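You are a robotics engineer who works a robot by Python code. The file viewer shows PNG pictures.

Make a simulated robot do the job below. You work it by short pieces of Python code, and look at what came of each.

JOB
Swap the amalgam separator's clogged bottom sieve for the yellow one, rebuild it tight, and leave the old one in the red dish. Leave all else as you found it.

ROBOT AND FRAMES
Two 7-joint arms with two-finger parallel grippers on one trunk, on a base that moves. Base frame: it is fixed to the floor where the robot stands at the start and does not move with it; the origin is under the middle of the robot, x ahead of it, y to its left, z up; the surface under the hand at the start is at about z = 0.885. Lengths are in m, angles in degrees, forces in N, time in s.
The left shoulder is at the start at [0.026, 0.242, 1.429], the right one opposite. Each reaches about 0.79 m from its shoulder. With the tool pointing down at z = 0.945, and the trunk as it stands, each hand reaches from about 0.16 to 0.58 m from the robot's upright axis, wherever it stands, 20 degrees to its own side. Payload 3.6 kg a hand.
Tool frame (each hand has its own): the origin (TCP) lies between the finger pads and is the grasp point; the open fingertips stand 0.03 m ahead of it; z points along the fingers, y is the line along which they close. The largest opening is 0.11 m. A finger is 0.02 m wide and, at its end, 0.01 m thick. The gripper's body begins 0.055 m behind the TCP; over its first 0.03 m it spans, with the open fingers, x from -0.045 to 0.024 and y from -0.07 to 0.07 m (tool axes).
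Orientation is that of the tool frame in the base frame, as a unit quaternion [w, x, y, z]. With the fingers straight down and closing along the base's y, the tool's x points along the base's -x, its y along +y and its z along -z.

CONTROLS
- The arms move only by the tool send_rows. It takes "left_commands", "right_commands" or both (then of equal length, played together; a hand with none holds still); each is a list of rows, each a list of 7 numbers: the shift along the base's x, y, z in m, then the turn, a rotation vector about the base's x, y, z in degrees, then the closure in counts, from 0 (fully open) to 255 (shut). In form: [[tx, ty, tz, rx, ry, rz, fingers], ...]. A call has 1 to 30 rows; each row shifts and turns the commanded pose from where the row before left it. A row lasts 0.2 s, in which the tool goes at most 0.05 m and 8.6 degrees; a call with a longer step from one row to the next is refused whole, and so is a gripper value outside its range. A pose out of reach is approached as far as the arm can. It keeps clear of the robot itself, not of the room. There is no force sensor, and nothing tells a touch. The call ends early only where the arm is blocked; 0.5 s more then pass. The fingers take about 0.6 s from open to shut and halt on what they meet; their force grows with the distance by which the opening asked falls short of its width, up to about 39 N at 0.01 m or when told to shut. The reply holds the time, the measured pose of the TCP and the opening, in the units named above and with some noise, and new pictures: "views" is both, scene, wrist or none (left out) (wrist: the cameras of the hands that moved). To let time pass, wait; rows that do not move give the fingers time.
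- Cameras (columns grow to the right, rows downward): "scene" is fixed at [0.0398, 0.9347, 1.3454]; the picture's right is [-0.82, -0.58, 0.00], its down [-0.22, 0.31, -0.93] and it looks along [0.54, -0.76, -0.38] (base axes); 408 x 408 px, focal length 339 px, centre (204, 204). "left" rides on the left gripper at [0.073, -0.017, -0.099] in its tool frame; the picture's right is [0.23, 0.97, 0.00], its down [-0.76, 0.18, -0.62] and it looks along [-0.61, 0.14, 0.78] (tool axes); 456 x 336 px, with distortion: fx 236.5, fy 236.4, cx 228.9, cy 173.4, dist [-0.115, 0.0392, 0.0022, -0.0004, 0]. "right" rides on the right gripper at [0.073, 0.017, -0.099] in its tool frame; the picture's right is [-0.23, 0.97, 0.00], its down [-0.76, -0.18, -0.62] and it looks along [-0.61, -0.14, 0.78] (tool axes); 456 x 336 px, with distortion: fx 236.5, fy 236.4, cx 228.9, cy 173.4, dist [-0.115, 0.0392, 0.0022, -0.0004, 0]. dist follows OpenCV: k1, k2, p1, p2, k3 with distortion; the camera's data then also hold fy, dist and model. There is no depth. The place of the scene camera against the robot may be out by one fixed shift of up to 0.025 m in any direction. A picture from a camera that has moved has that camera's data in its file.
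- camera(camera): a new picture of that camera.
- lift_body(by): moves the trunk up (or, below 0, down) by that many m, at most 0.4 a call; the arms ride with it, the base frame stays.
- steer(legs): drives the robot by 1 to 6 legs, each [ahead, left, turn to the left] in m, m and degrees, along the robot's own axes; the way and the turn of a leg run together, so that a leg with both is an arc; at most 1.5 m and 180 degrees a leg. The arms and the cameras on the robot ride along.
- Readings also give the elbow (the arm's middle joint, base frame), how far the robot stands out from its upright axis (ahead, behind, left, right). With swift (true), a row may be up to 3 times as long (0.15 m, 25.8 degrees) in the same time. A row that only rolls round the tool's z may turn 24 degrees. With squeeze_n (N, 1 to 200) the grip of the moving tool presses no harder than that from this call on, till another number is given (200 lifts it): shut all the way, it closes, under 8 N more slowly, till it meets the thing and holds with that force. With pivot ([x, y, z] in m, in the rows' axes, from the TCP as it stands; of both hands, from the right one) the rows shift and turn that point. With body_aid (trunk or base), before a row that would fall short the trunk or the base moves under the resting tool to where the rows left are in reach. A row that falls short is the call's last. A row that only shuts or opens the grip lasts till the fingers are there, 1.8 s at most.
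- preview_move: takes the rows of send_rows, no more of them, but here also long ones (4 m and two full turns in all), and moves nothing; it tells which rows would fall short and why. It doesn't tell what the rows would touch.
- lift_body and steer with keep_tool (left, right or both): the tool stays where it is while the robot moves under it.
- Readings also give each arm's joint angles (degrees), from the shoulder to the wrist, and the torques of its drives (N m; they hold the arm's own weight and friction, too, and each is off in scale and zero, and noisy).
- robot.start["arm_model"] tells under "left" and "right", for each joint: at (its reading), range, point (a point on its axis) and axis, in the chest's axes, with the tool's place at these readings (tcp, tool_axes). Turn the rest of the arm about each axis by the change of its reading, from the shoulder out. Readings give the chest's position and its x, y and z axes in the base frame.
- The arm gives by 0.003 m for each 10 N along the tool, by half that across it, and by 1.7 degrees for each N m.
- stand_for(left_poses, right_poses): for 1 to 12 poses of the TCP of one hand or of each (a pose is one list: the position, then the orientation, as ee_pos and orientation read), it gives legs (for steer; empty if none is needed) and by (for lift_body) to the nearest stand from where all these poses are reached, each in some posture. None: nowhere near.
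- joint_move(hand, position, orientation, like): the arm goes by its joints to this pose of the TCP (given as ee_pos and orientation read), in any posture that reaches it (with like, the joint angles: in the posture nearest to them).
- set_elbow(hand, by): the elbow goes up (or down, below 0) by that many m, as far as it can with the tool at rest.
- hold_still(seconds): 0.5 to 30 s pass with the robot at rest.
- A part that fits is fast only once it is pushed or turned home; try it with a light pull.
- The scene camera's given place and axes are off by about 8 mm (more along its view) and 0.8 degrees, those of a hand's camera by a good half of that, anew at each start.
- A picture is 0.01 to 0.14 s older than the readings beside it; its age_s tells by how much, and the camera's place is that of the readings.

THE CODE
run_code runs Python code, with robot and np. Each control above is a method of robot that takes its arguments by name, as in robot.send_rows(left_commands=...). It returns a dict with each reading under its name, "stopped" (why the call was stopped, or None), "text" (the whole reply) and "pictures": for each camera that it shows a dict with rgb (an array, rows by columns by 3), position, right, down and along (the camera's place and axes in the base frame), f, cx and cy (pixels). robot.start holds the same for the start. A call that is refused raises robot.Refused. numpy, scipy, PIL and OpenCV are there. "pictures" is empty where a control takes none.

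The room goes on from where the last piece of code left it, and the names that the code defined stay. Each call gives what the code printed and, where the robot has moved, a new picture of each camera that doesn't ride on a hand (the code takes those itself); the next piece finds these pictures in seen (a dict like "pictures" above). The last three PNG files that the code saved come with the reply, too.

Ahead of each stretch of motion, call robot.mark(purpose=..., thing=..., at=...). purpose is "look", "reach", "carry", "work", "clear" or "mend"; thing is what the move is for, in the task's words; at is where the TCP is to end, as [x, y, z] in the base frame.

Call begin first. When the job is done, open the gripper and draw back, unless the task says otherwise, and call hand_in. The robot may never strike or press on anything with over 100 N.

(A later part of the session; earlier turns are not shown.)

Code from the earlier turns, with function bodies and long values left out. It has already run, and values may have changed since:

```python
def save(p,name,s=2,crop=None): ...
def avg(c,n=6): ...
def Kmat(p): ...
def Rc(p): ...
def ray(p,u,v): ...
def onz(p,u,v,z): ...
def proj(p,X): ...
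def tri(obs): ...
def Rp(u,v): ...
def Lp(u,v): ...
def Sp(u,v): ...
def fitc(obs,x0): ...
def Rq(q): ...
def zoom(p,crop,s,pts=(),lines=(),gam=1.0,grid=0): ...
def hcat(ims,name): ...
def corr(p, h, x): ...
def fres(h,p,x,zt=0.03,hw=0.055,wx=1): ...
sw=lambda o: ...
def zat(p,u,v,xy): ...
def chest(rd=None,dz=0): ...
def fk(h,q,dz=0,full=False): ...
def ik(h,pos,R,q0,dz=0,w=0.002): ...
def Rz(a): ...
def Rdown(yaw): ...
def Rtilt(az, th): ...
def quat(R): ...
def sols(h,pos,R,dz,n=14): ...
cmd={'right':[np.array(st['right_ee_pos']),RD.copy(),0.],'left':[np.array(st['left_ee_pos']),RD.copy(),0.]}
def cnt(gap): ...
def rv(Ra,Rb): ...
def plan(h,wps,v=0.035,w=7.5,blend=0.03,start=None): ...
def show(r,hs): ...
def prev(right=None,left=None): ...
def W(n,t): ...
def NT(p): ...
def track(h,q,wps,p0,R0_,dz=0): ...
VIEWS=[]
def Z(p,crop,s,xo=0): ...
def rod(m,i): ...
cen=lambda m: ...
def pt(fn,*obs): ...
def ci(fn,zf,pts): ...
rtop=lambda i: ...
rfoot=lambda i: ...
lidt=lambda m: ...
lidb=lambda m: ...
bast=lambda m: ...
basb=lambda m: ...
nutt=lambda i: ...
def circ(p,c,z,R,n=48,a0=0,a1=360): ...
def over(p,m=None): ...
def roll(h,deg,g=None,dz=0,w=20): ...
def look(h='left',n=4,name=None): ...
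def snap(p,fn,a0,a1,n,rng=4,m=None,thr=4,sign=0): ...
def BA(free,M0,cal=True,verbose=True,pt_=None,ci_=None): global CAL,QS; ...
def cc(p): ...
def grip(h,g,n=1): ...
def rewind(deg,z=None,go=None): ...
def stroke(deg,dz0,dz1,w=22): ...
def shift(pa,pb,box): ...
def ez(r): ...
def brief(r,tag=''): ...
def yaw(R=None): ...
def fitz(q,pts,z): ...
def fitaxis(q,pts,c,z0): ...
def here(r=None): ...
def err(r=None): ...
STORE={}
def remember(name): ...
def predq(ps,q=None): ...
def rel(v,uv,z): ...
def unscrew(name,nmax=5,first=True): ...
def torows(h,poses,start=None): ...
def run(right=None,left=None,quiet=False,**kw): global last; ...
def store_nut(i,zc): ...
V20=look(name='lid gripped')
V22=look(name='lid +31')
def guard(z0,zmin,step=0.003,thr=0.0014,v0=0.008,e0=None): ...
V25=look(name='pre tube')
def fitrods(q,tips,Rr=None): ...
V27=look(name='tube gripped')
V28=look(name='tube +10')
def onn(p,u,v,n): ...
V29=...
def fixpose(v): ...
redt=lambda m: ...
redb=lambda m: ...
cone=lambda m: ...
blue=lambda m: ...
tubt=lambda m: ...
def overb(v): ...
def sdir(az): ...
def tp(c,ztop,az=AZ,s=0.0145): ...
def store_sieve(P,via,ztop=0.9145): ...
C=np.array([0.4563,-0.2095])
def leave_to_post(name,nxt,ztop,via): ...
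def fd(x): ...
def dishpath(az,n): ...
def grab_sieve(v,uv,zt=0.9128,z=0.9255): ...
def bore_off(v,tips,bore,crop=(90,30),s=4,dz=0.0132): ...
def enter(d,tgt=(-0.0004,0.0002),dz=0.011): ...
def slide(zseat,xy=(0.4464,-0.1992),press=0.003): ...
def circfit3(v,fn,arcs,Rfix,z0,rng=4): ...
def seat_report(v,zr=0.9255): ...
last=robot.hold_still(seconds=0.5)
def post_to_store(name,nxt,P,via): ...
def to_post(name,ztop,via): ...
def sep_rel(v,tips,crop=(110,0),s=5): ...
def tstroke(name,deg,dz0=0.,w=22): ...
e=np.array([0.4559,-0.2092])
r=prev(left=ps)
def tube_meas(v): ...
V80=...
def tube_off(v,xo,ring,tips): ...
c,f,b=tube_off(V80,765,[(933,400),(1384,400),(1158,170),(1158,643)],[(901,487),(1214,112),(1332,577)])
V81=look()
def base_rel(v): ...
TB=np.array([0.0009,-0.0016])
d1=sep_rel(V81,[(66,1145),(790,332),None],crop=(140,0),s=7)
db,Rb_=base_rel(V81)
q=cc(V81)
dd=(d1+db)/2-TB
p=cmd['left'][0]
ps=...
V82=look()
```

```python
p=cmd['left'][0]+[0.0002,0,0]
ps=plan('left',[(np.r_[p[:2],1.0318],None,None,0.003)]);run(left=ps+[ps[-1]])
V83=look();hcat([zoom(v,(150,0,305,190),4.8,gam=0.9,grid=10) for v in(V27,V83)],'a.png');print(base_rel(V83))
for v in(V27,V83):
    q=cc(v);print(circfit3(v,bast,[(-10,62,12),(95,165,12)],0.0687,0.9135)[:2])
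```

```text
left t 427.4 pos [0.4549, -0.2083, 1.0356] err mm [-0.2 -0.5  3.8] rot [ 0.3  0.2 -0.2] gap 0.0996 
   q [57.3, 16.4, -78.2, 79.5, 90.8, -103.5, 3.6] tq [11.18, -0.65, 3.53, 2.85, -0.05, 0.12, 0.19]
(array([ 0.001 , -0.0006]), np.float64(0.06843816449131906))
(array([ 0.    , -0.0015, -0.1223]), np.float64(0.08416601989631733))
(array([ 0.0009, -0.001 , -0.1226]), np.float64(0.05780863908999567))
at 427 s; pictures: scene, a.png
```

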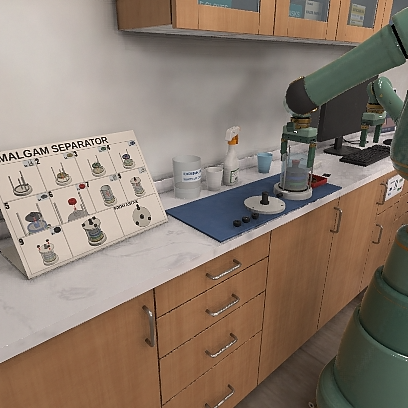

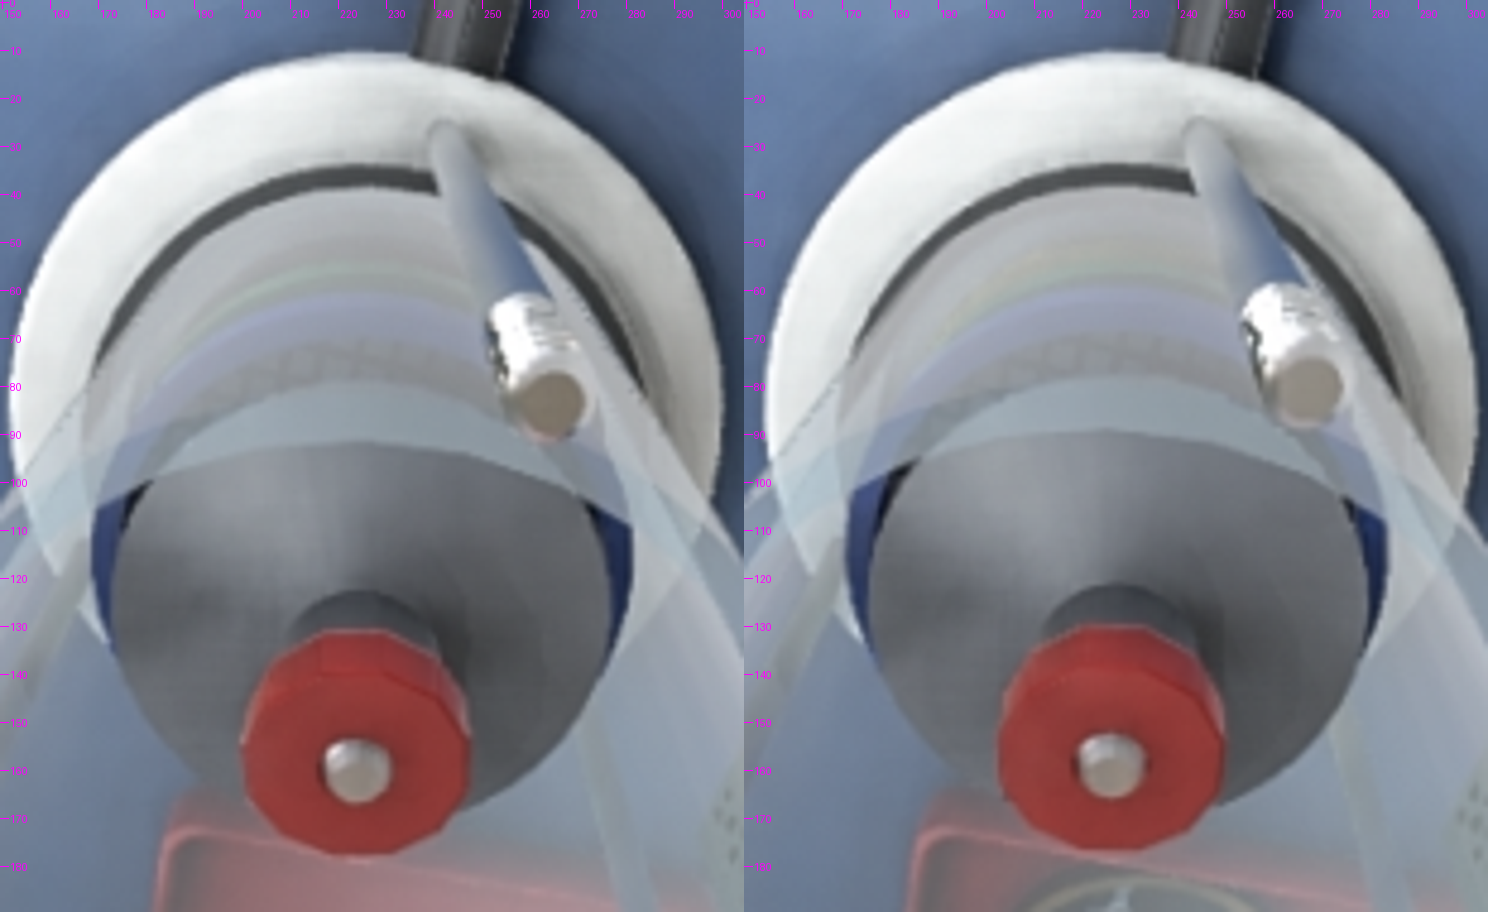

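```python
p,R,g=cmd['left']
robot.mark(purpose='clear',thing='clear tube',at=list(np.r_[p[:2],1.11]))
run(left=[(p+[0,0,0.003],R,g),(p+[0,0,0.003],R,0)],quiet=True)
lm=STORE['lid_mat']['pos']+[0.0005,0.0004,0]
robot.mark(purpose='reach',thing='lid',at=list(lm))
up=plan('left',[(p+[0,0,0.02],None,None,0.01),(np.r_[p[:2],1.1],None,None,0.025)]);run(left=up,quiet=True);V84=look(name='tube seated')
ps=plan('left',[(np.r_[W(0.49,-0.06),1.115],Rdown(-106),cnt(0.09)),(np.r_[W(0.483,0.06),1.10],Rdown(-113),cnt(0.04)),(np.r_[lm[:2],1.04],None,None),(np.r_[lm[:2],0.978],None,None,0.022)],v=0.035,w=8.3)
run(left=ps+[ps[-1]]);V85=look(name='pre lid mat')
zoom(V85,(100,0,350,220),4.5,gam=1.0,grid=10).save('a.png');hcat([zoom(v,(130,0,320,200),4,gam=0.9,grid=10) for v in(V25,V84)],'b.png')
```

```text
left t 431.8 pos [0.4835, -0.0369, 0.977] err mm [-2.   1.3 -1. ] rot [-0.3  0.1  0. ] gap 0.04 
   q [45.7, 38.4, -70.4, 84.8, 83.7, -91.2, -28.5] tq [11.39, 3.31, 5.15, 3.24, -0.12, 0.08, 0.09]
at 432 s; pictures: scene, a.png, b.png
```

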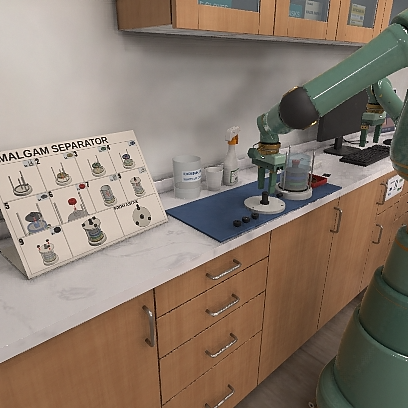

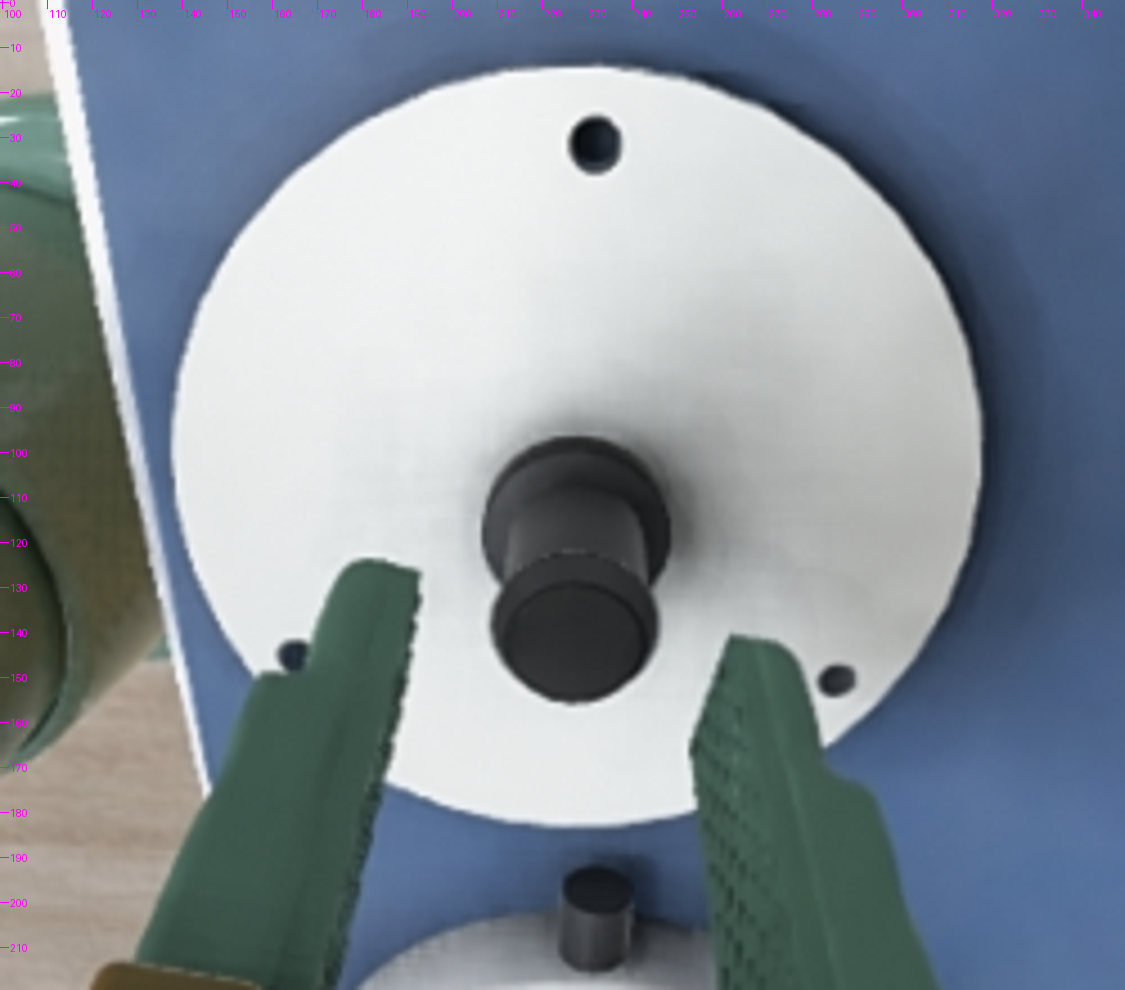

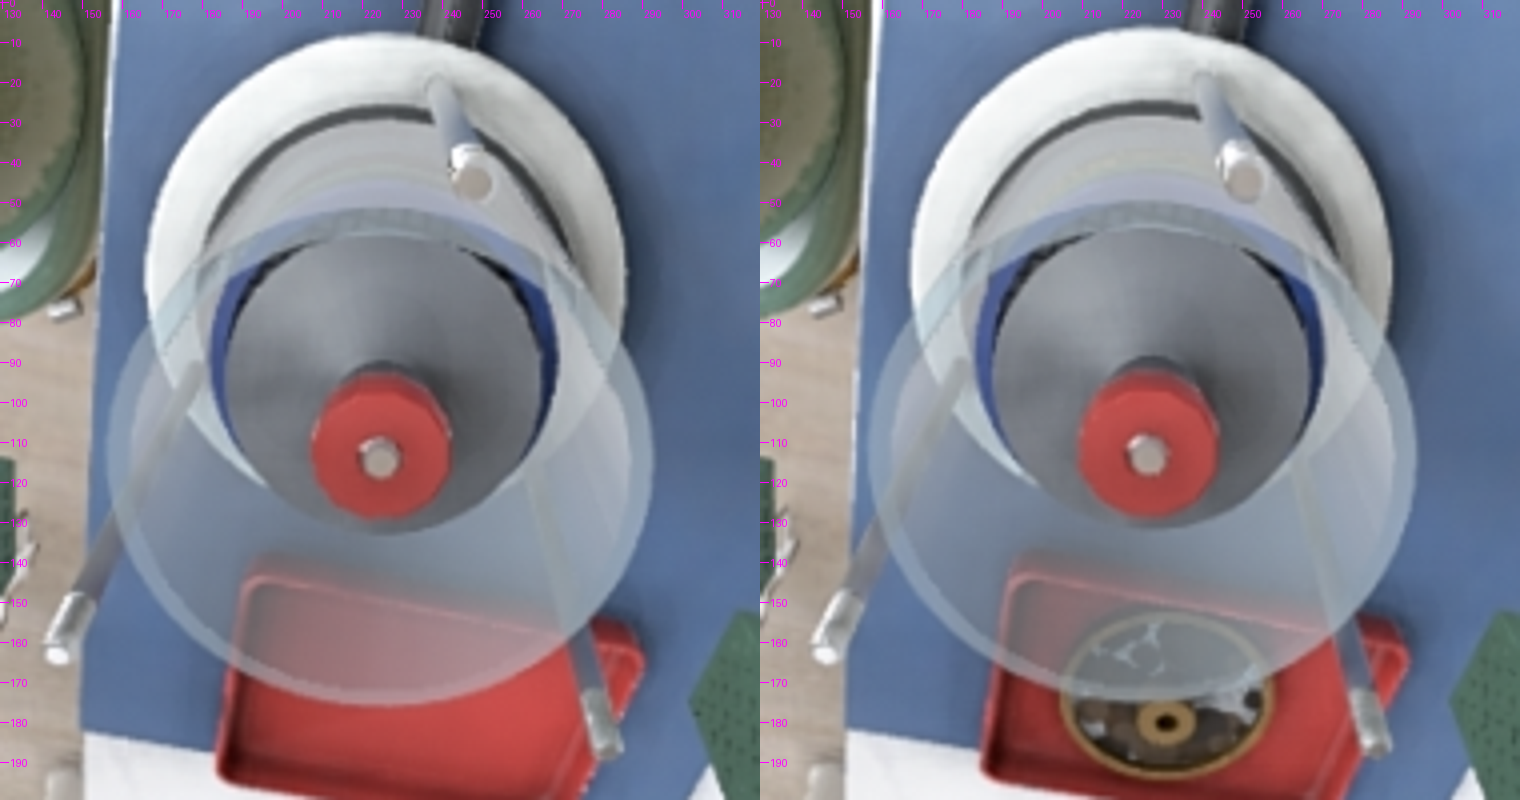

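```python
def holes_rel(v,hs,crop,s):
    zz=Z(v,crop,s);q=cc(v);f,e=fitrods(q,[zz(*t) if t else None for t in hs])
    print('holes centre - tcp',((f[:2]-q['tcp'][:2])*1000).round(2),'phi %.2f z rel %.1f'%(f[2],(f[3]-q['tcp'][2])*1000),'tool yaw %.2f'%yaw(q['Rt']),e);return f[:2]-q['tcp'][:2],f[2]
d,ph=holes_rel(V85,[(295,656),(595,145),(836,680)],(100,0),4.5)
print('ref');holes_rel(V22,[(336,678),(641,163),(885,703)],(70,0),4)
p=cmd['left'][0]
ps=plan('left',[(np.r_[p[:2]+d*0.8,0.9462],None,None,0.01)]);run(left=ps+[ps[-1],(ps[-1][0],ps[-1][1],255)])
V86=look()
robot.mark(purpose='carry',thing='lid',at=[*C,1.088])
p=cmd['left'][0];e=np.array([0.4561,-0.2086])
ps=plan('left',[(p+[0,0,0.02],None,None,0.01),(np.r_[p[:2],1.09],None,None),(np.r_[W(0.484,0.055),1.142],None,None),(np.r_[W(0.49,-0.05),1.145],None,None),(np.r_[e,1.14],None,None,0.022),(np.r_[e,1.119],None,None,0.007)],v=0.035)
run(left=ps+[ps[-1]]);V87=look(name='lid above 2')
zoom(V87,(70,0,380,200),4,gam=1.0,grid=10).save('a.png');hcat([zoom(v,(205,0,255,60),14,gam=1.0,grid=10) for v in(V22,V87)],'b.png')
```

```text
holes centre - tcp [ 1.18 -0.93] phi 196.95 z rel -75.4 tool yaw -113.28 [ 0.2  0.1  0.  -0.2 -0.2  0.1]
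ref
holes centre - tcp [-0.42 -0.67] phi 196.73 z rel -43.3 tool yaw -113.21 [ 0.1  0.1  0.  -0.1 -0.1  0. ]
left t 433.6 pos [0.4865, -0.0379, 0.9461] err mm [ 0.1  1.  -0.1] rot [-0.2 -0.  -0.2] gap 0.024 
   q [43.7, 35.4, -70.6, 78.4, 80.1, -86.4, -32.9] tq [12.71, 3.15, 5.38, 3.29, -0.03, 0.0, 0.1]
left t 437.2 pos [0.4557, -0.2077, 1.1192] err mm [-0.4  0.9  0.2] rot [-0.2 -0.  -0.2] gap 0.024 
   q [65.1, 19.4, -76.7, 89.0, 103.1, -113.9, 3.8] tq [14.83, -0.48, 6.22, 3.43, 0.0, 0.01, 0.2]
at 437 s; pictures: scene, a.png, b.png
```

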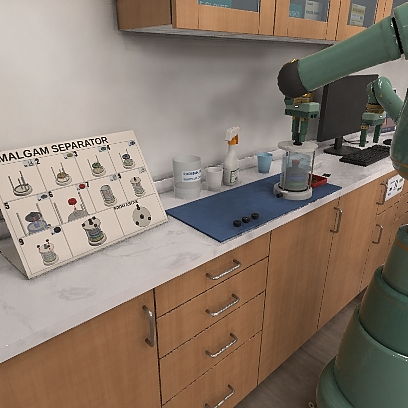

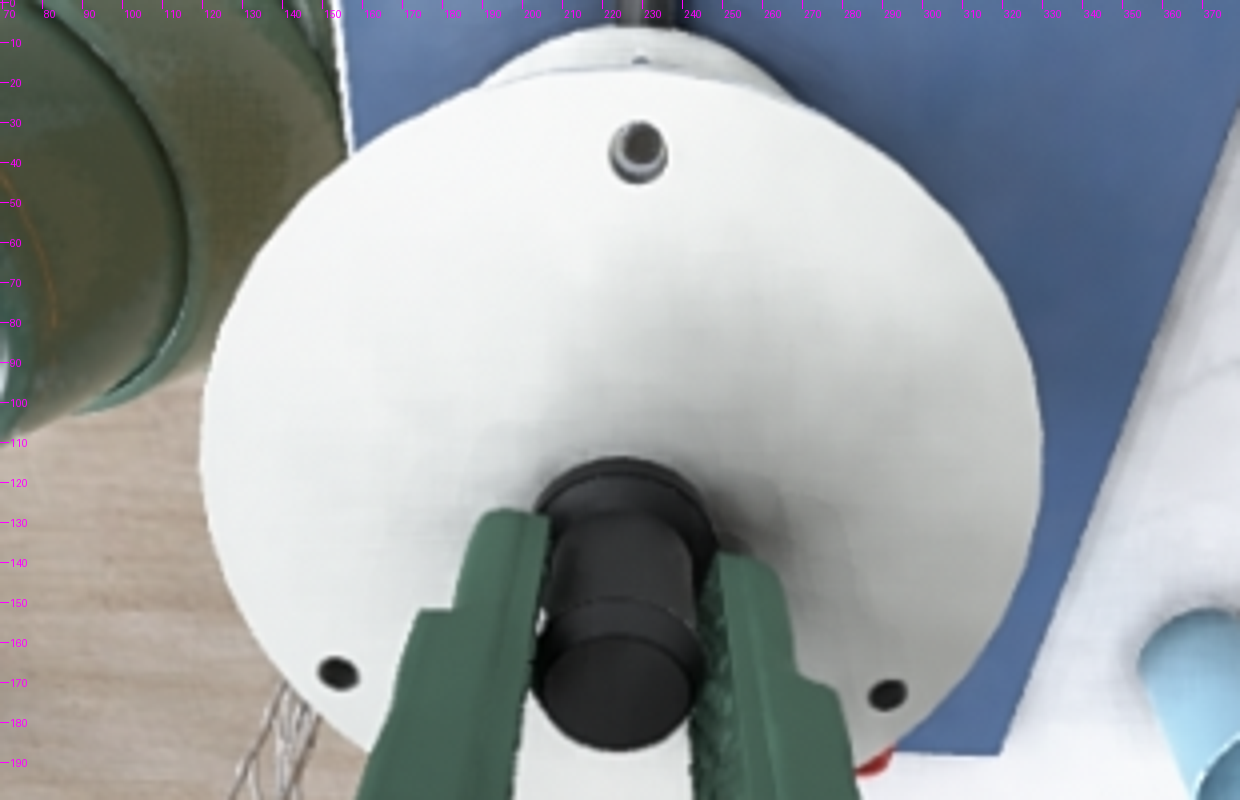

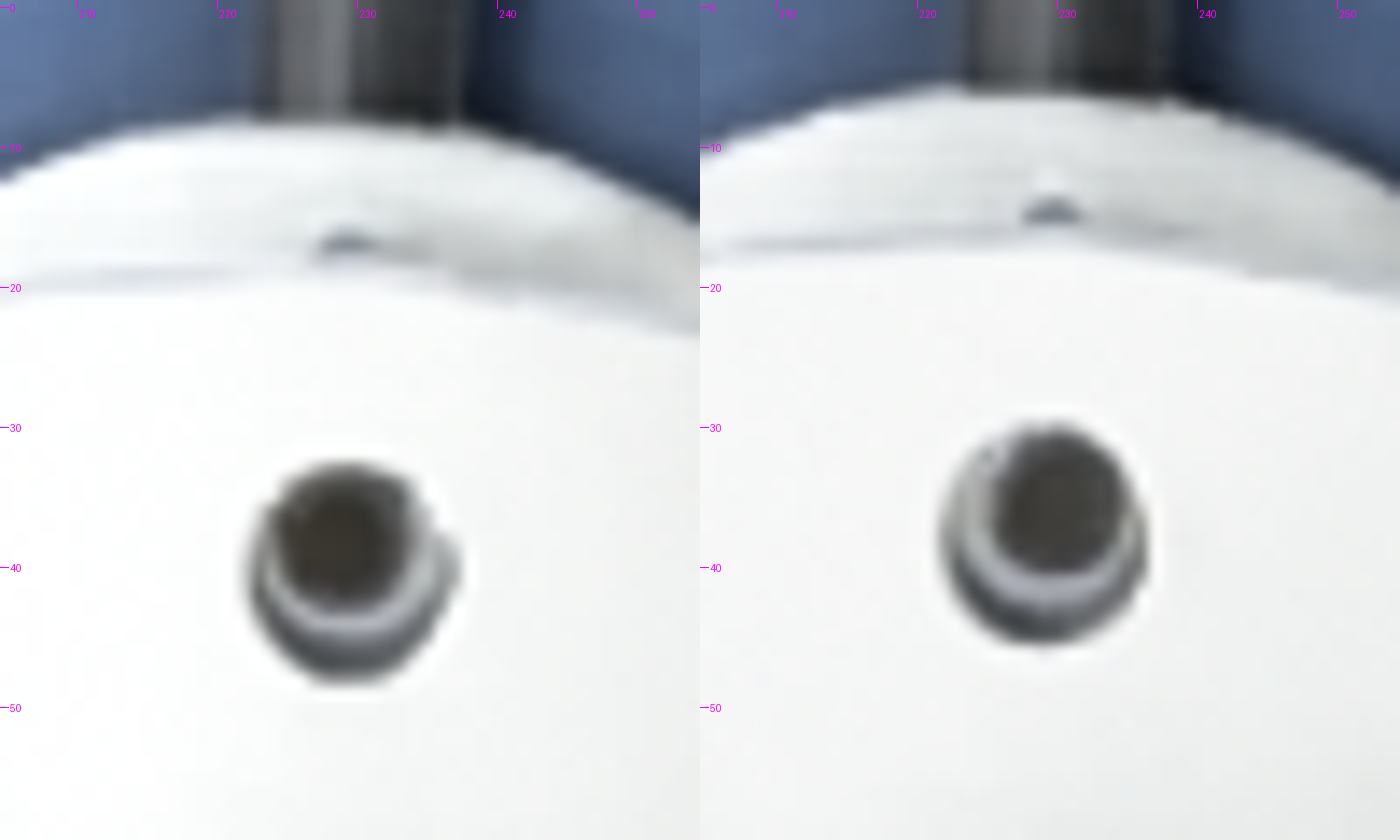

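```python
import inspect
robot.mark(purpose='carry',thing='lid of the amalgam separator',at=[0.4563,-0.2086,1.0877])
p,R,g=cmd['left']
run(left=plan('left',[((0.4563,-0.2086,1.112),None,None,0.004)]),quiet=True);brief(last)
if err()[2]<0.0015:
    run(left=plan('left',[((0.4563,-0.2086,1.106),None,None,0.003)]),quiet=True);brief(last)
V88=look()
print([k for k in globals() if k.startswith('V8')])
```

```text
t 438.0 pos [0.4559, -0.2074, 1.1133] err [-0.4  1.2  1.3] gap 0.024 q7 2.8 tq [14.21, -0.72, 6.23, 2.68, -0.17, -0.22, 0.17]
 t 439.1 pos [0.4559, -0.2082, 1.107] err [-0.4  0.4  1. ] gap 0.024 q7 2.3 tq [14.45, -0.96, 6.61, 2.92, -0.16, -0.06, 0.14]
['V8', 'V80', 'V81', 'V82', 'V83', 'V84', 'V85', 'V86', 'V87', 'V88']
at 439 s; pictures: scene
```

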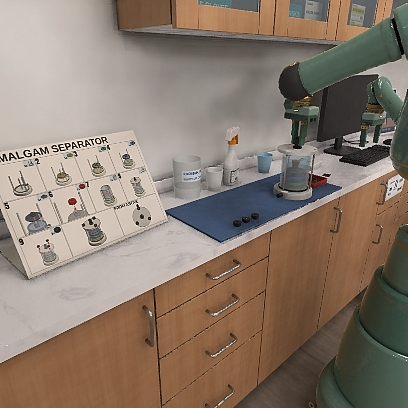

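```python
from PIL import Image
def sv(v,name,crop=(70,0,370,260),s=4):
    im=Image.fromarray(v['rgb']).crop(crop);im=im.resize((im.width*s,im.height*s),Image.BICUBIC);im.save(name)
sv(V88,'a.png')
```

```text
at 439 s; pictures: a.png
```

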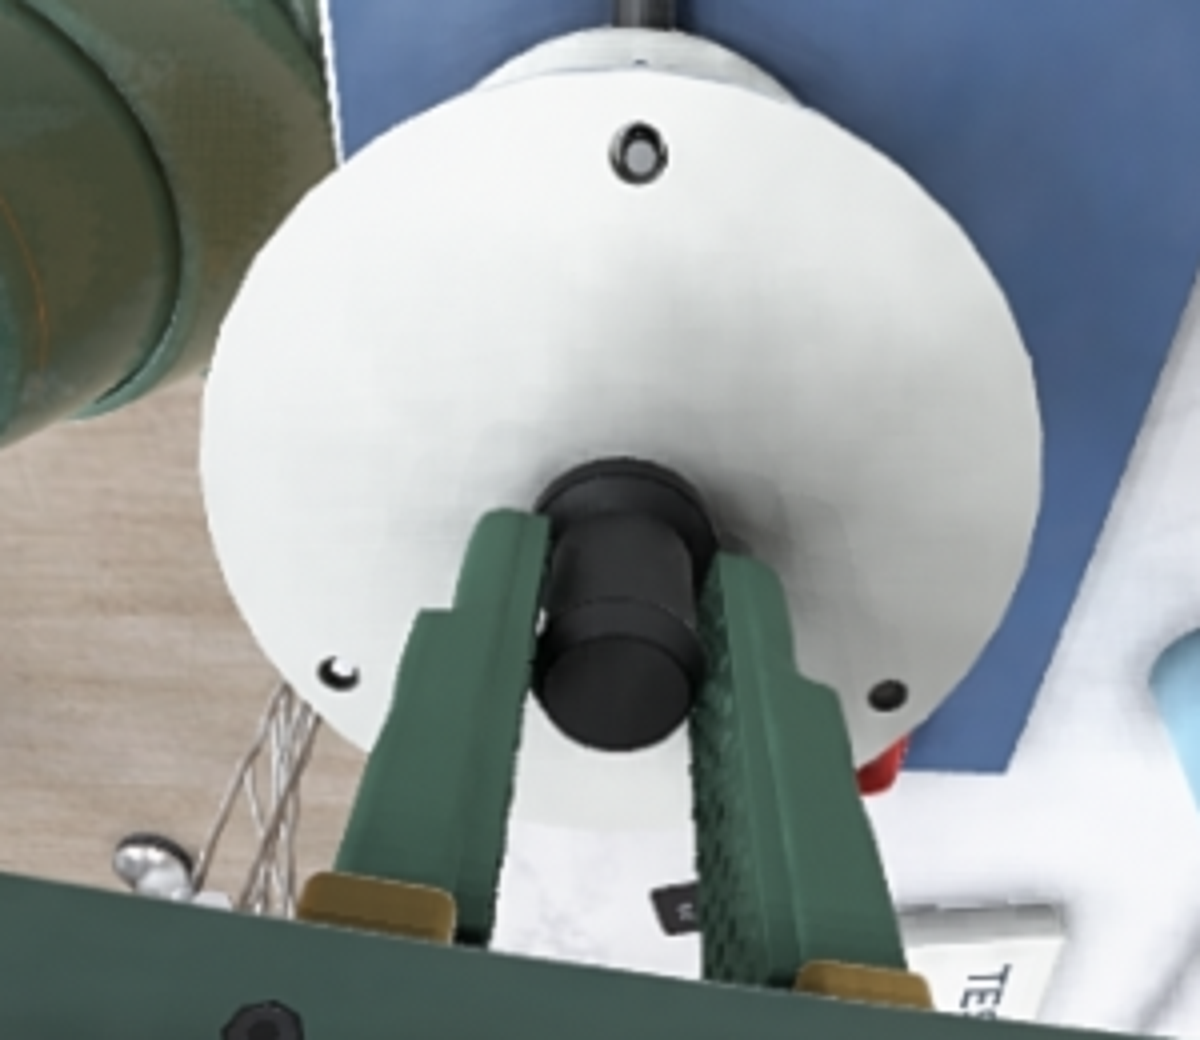

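```python
robot.mark(purpose='carry',thing='lid of the amalgam separator',at=[0.4563,-0.2088,1.0877])
run(left=plan('left',[((0.4563,-0.2088,1.094),None,None,0.004)]),quiet=True);brief(last)
if err()[2]<0.002:
    print(guard(1.094,1.0845,0.003,thr=0.0018,e0=0.0005))
V89=look();sv(V89,'a.png')
```

```text
t 440.1 pos [0.4566, -0.2081, 1.0938] err [ 0.3  0.7 -0.2] gap 0.024 q7 0.8 tq [14.69, -0.43, 6.33, 3.66, -0.13, 0.0, 0.11]
g t 440.6 pos [0.4559, -0.2081, 1.0913] err [-0.4  0.7  0.3] gap 0.024 q7 0.3 tq [14.67, -1.17, 6.15, 3.54, -0.16, 0.01, 0.12]
g t 441.2 pos [0.4569, -0.208, 1.0884] err [0.6 0.8 0.4] gap 0.024 q7 -0.1 tq [14.53, -1.07, 6.31, 3.26, -0.24, 0.06, 0.15]
g t 441.6 pos [0.4567, -0.2081, 1.0879] err [0.4 0.7 2.9] gap 0.024 q7 -0.4 tq [11.72, 0.3, 4.32, 2.67, -0.23, -0.13, 0.22]
True
at 442 s; pictures: scene, a.png
```

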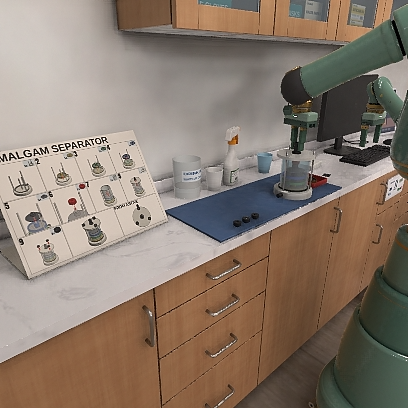

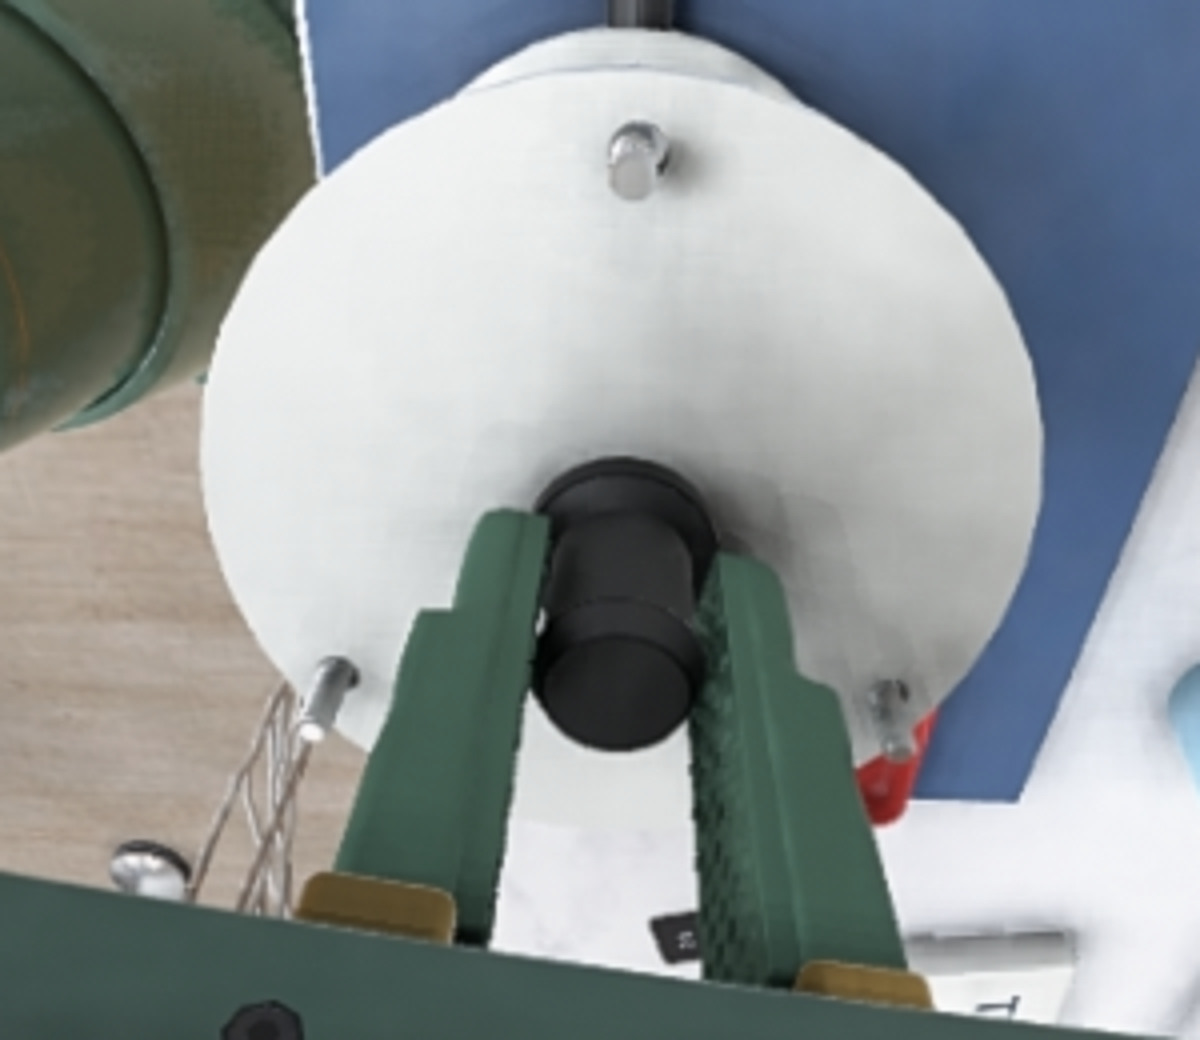

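```python
for n in ['V19','V20','V21','V22']:
    v=globals().get(n)
    if v is not None: print(n,v['cmd'][0],v['rd']['left_ee_pos'],v['rd']['left_finger_gap'])
for i,v in enumerate(VIEWS[:40]): print(i,v['rd']['t'],v['rd']['left_ee_pos'],v['rd']['left_finger_gap'])
```

```text
V19 [ 0.4557 -0.2091  1.118 ] [0.4555, -0.2085, 1.117] 0.0391
V20 [ 0.456  -0.2084  1.0875] [0.4565, -0.2064, 1.0877] 0.0239
V21 [ 0.456  -0.2084  1.0955] [0.4566, -0.207, 1.0958] 0.0236
V22 [ 0.456  -0.2084  1.1185] [0.4549, -0.2078, 1.1178] 0.0236
Traceback (most recent call last):
  File "code110", line 4, in <module>
    for i,v in enumerate(VIEWS[:40]): print(i,v['rd']['t'],v['rd']['left_ee_pos'],v['rd']['left_finger_gap'])
                                              ~^^^^^^
KeyError: 'rd'
at 442 s; pictures: none, as the robot has not moved
```

```python
hcat([zoom(V20,(110,0,330,220),3),zoom(V89,(110,0,330,220),3)]).save('a.png')
```

```text
Traceback (most recent call last):
  File "code111", line 1, in <module>
    hcat([zoom(V20,(110,0,330,220),3),zoom(V89,(110,0,330,220),3)]).save('a.png')
    ~~~~^^^^^^^^^^^^^^^^^^^^^^^^^^^^^^^^^^^^^^^^^^^^^^^^^^^^^^^^^^^
TypeError: hcat() missing 1 required positional argument: 'name'
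at 442 s; pictures: none, as the robot has not moved
```

```python
hcat([zoom(V20,(110,0,330,220),3),zoom(V89,(110,0,330,220),3)],'a.png')
```

```text
at 442 s; pictures: a.png
```

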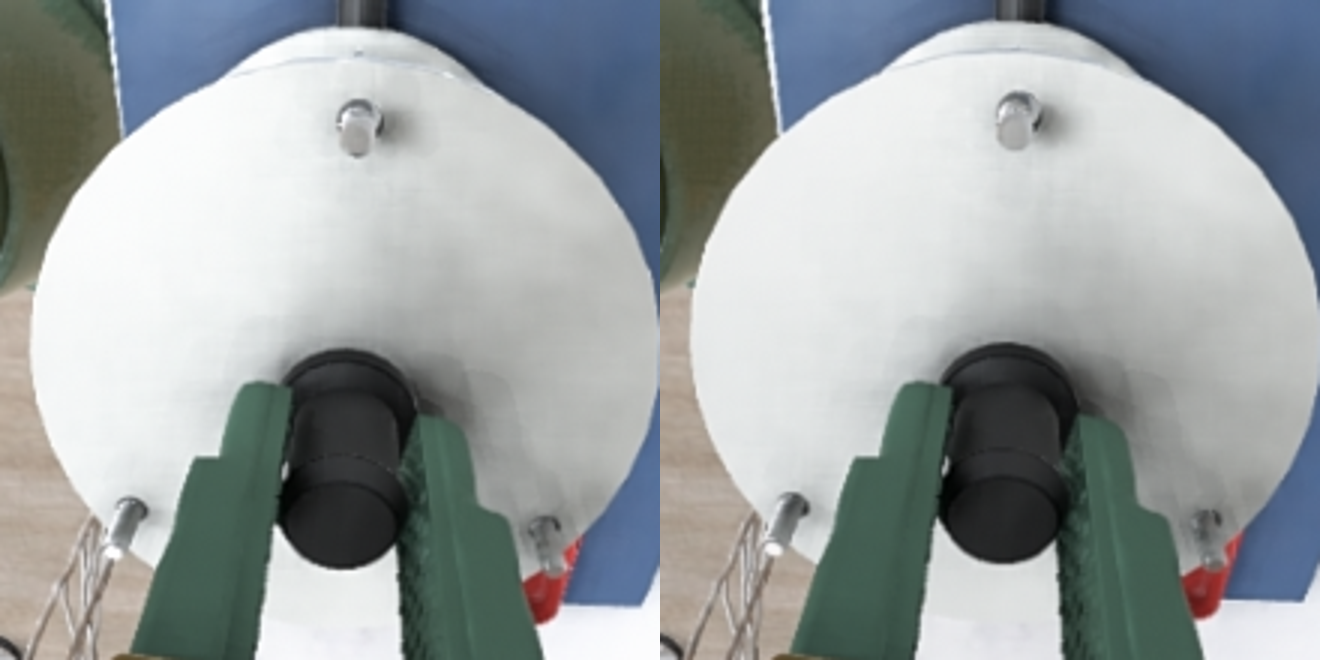

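```python
GO=cnt(0.036)
robot.mark(purpose='clear',thing='lid of the amalgam separator',at=[0.4563,-0.2088,1.125])
p,R,g=cmd['left']
run(left=[(np.r_[p[:2],1.0875],R,g),(np.r_[p[:2],1.0875],R,GO)],quiet=True);brief(last)
robot.mark(purpose='reach',thing='first black nut',at=[0.4652,0.0702,0.9238])
ps=plan('left',[((0.4563,-0.2088,1.128),None,None,0.025),((0.460,-0.10,1.115),Rdown(-109),None),((0.4652,0.0702,0.985),Rdown(-103.3),None),((0.4652,0.0702,0.945),None,None,0.02)])
print(len(ps),predq(ps))
run(left=ps+[ps[-1]],quiet=True);brief(last)
V90=look();zoom(V90,(150,40,310,200),6,grid=20).save('a.png')
```

```text
t 442.4 pos [0.4567, -0.2085, 1.087] err [ 0.4  0.3 -0.5] gap 0.0358 q7 -0.2 tq [13.68, -1.39, 5.83, 3.0, -0.05, 0.01, 0.12]
13 (array([ 39.,  51., -71.,  86.,  81., -77., -32.]), np.float64(0.0))
 t 445.6 pos [0.4648, 0.0708, 0.9431] err [-0.4  0.6 -1.9] gap 0.0358 q7 -32.7 tq [9.43, 6.14, 4.86, 3.22, -0.17, 0.05, 0.18]
at 446 s; pictures: scene, a.png
```

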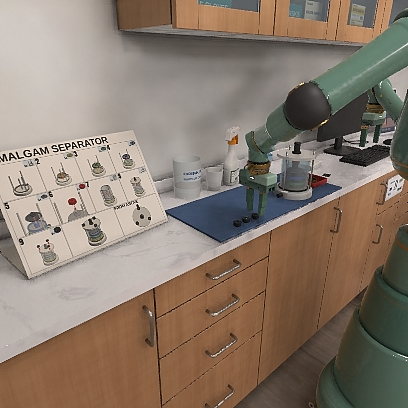

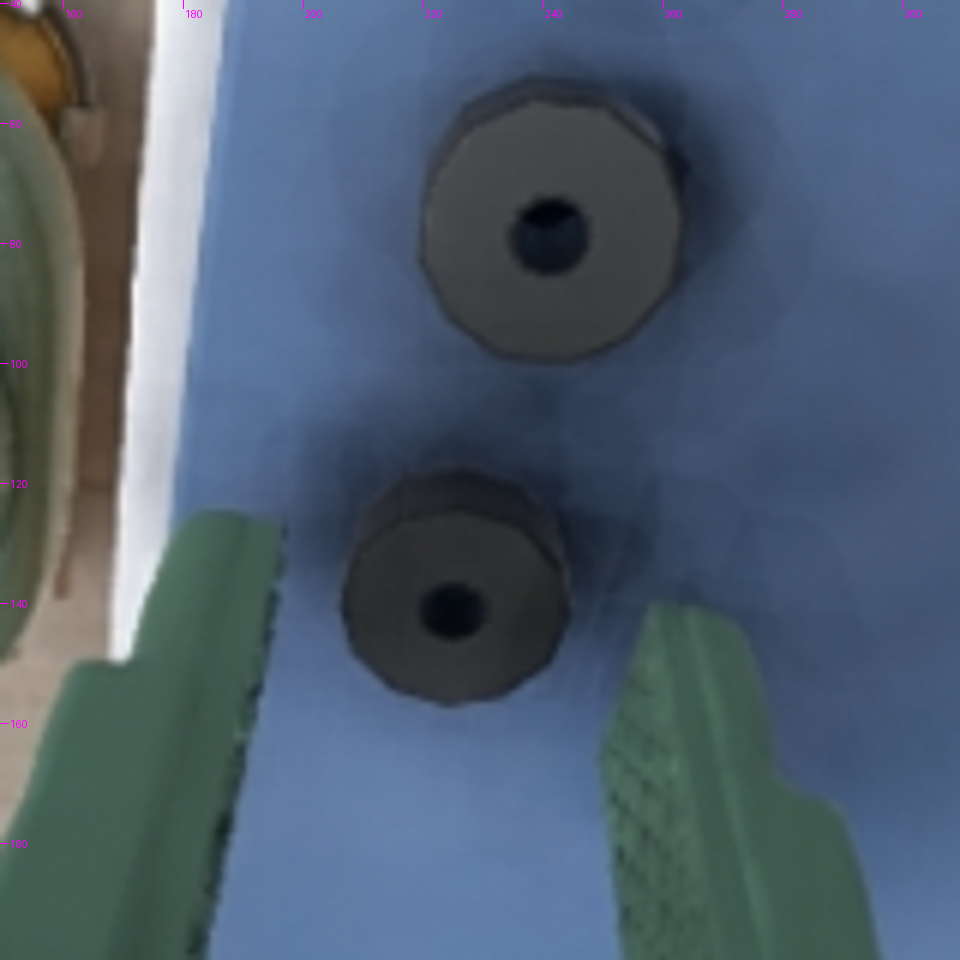

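```python
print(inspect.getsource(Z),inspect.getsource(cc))
def zz(crop,s,u,v): return ((u/s)+crop[0]-0.5,(v/s)+crop[1]-0.5)
cr=(150,40,310,200)
uv=zz(cr,6,453,610);print(uv,rel(V90,uv,0.9045))
uv=zz(cr,6,455,606);print(uv,rel(V90,uv,0.9045))
uv=zz(cr,6,550,236);print(uv,rel(V90,uv,0.9045))
q=cc(V90);print(q['tcp'],proj(q,[q['tcp']-[0,0,0.019]]),proj(q,[q['tcp']-[0,0,0.0386]]))
```

```text
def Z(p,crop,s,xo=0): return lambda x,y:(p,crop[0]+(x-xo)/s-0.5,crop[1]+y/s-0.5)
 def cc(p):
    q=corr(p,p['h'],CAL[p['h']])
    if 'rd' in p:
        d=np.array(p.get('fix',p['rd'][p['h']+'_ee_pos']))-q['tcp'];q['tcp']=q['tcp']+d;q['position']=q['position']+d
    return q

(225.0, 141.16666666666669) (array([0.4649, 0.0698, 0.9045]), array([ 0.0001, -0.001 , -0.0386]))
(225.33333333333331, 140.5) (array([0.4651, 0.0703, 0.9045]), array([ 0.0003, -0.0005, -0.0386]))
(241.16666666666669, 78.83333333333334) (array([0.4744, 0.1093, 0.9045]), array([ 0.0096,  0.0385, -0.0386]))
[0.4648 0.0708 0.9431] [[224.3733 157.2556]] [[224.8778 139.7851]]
at 446 s; pictures: none, as the robot has not moved
```

```python
robot.mark(purpose='reach',thing='first black nut',at=[0.4651,0.0697,0.9238])
ps=plan('left',[((0.4654,0.0695,0.9245),None,None,0.008)])
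run(left=ps,quiet=True);brief(last)
p,R,g=cmd['left'];run(left=[(p,R,255)],quiet=True);brief(last)
V91=look();zoom(V91,(170,100,280,210),8,grid=10,gam=0.6,pts=[(224.3,157.3)]).save('a.png')
```

```text
t 446.7 pos [0.4644, 0.0702, 0.9239] err [-1.   0.7 -0.6] gap 0.0358 q7 -34.8 tq [10.04, 5.69, 4.95, 2.5, 0.03, -0.02, 0.09]
 t 447.4 pos [0.4644, 0.0691, 0.9233] err [-1.  -0.4 -1.2] gap 0.0224 q7 -34.7 tq [10.11, 5.84, 4.73, 2.94, -0.03, 0.01, 0.15]
at 447 s; pictures: scene, a.png
```

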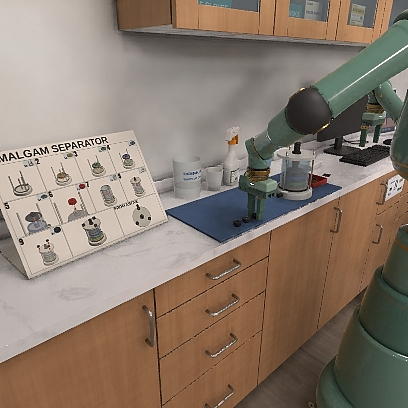

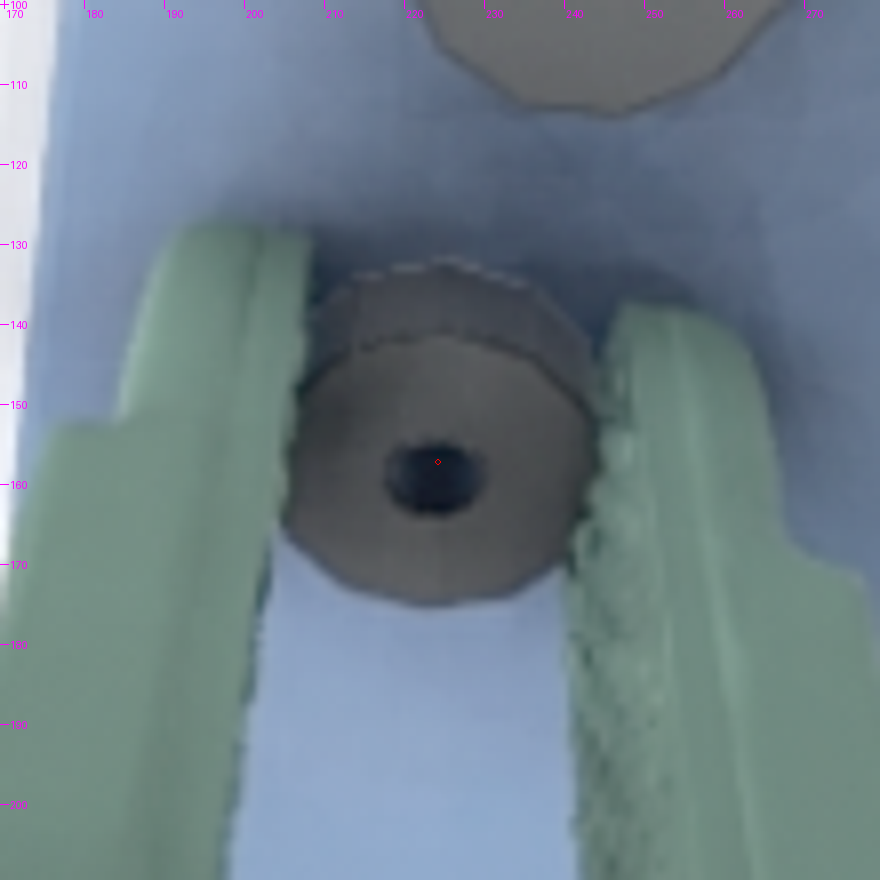

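```python
X,d=rel(V91,(223.7,159.2),0.9045);print(X,d)
NOFF=cmd['left'][1].T@d;print('nut off tool',NOFF)
def carry_nut(rodxy,q7=158,z=1.0985,via=(0.44,-0.09)):
    y0=yaw();best=None
    for dy in range(100,220,2):
        p0=cmd['left'][0]
        Rf=Rdown(y0+dy);o=Rf@NOFF
        tgt=np.r_[np.array(rodxy)-o[:2],z]
        ps=plan('left',[(p0+[0,0,0.03],('yaw',dy*0.05),None,0.015),((via[0],via[1],1.115),('yaw',dy*0.55),None),(tgt+[0,0,0.022],('yaw',dy*0.35),None),(tgt,('yaw',dy*0.05),None,0.012)],w=8.2)
        q,e=predq(ps)
        if best is None or abs(q[6]-q7)<best[0]: best=(abs(q[6]-q7),dy,ps,q,e,tgt)
        if q[6]>q7: break
    print('dy',best[1],'rows',len(best[2]),best[3],best[4],best[5]);return best[2]
ps=carry_nut((0.400,-0.2263),via=(0.43,-0.09))
print(np.array([p[0] for p in ps]))
prev(left=ps)
```

```text
[0.464  0.0679 0.9045] [-0.0004 -0.0012 -0.0188]
nut off tool [-0.0013 -0.0001  0.0188]
dy 136 rows 19 [  67.   18.  -86.   96.  101. -108.  158.] 0.0 [ 0.3989 -0.2269  1.0985]
[[ 0.4654  0.0695  0.9393]
 [ 0.4646  0.0658  0.9547]
 [ 0.4617  0.0526  0.9714]
 [ 0.4578  0.0354  0.9888]
 [ 0.454   0.0181  1.0062]
 [ 0.4502  0.0009  1.0235]
 [ 0.4463 -0.0164  1.0409]
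 [ 0.4425 -0.0337  1.0583]
 [ 0.4387 -0.0509  1.0757]
 [ 0.4348 -0.0682  1.093 ]
 [ 0.4308 -0.0861  1.1085]
 [ 0.4261 -0.1072  1.1156]
 [ 0.4208 -0.1304  1.1166]
 [ 0.4155 -0.1537  1.1176]
 [ 0.4102 -0.177   1.1185]
 [ 0.4049 -0.2003  1.1194]
 [ 0.4005 -0.2198  1.1183]
 [ 0.3989 -0.2269  1.1103]
 [ 0.3989 -0.2269  1.0985]]
19 rows: every row is in reach
at 447 s; pictures: scene
```

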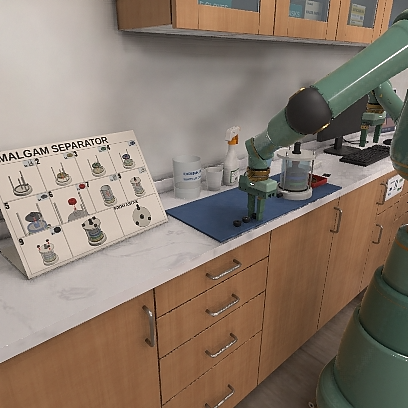

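```python
robot.mark(purpose='carry',thing='first black nut',at=[0.399,-0.2269,1.078])
run(left=ps+[ps[-1]],quiet=True);brief(last)
V92=look();q=cc(V92)
rods=[np.array(x) for x in [(0.400,-0.2263),(0.4697,-0.152),(0.498,-0.2492)]]
hcat([zoom(V92,(100,60,340,300),3,gam=0.8,pts=[proj(q,[np.r_[r,z]])[0] for r in rods for z in (1.060,1.0447)]),zoom(V92,(185,100,265,180),9,grid=10,gam=0.6,pts=[proj(q,[np.r_[rods[0],z]])[0] for z in (1.060,1.0447)])],'a.png')
```

```text
t 451.6 pos [0.3996, -0.2259, 1.0993] err [0.7 0.9 0.8] gap 0.0224 q7 158.4 tq [12.96, -0.55, 6.48, 3.1, -0.09, 0.12, 0.06]
at 452 s; pictures: scene, a.png
```

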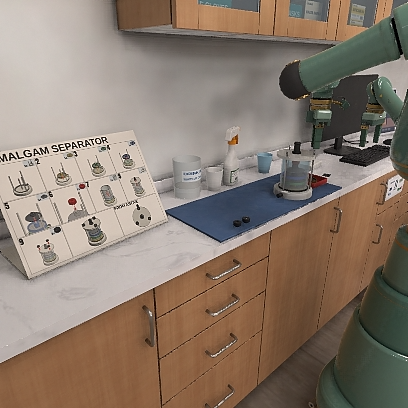

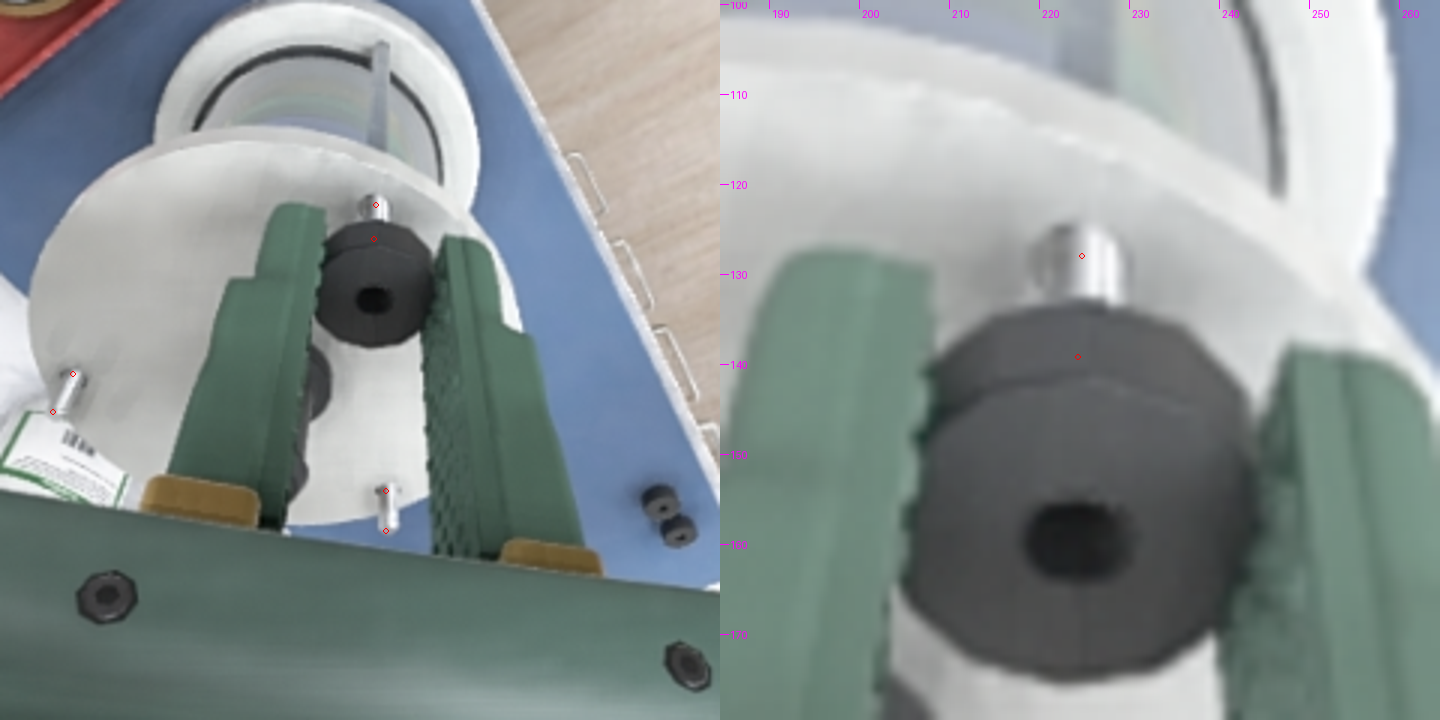

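```python
def nutrod(v,uvn,uvr,ahead=0.0188):
    q=cc(v);Xn=onz(q,*uvn,q['tcp'][2]-ahead);Xr=onz(q,*uvr,1.0447)
    print('nut',Xn,'rod',Xr,'rod-nut',((Xr-Xn)[:2]*1000).round(2),'nut-tcp',((Xn-q['tcp'])[:2]*1000).round(2),'rod-tcp',((Xr-q['tcp'])[:2]*1000).round(2));return (Xr-Xn)[:2]
nutrod(V92,(224.2,159.6),(224.8,128.9))
q=cc(V92);r=rods[0]
hcat([zoom(V92,(210,115,240,145),24,grid=5,gam=1.5,lines=[circ(q,r,1.0447,0.003),circ(q,r,1.0447,0.0042)]),zoom(V92,(209,145,239,175),24,grid=5,gam=0.5,lines=[circ(q,onz(q,224.2,159.6,q['tcp'][2]-0.0188)[:2],q['tcp'][2]-0.0188,0.00375)])],'a.png')
```

```text
nut [ 0.4008 -0.2249  1.0805] rod [ 0.4005 -0.2257  1.0447] rod-nut [-0.31 -0.78] nut-tcp [1.2  0.96] rod-tcp [0.89 0.19]
at 452 s; pictures: a.png
```

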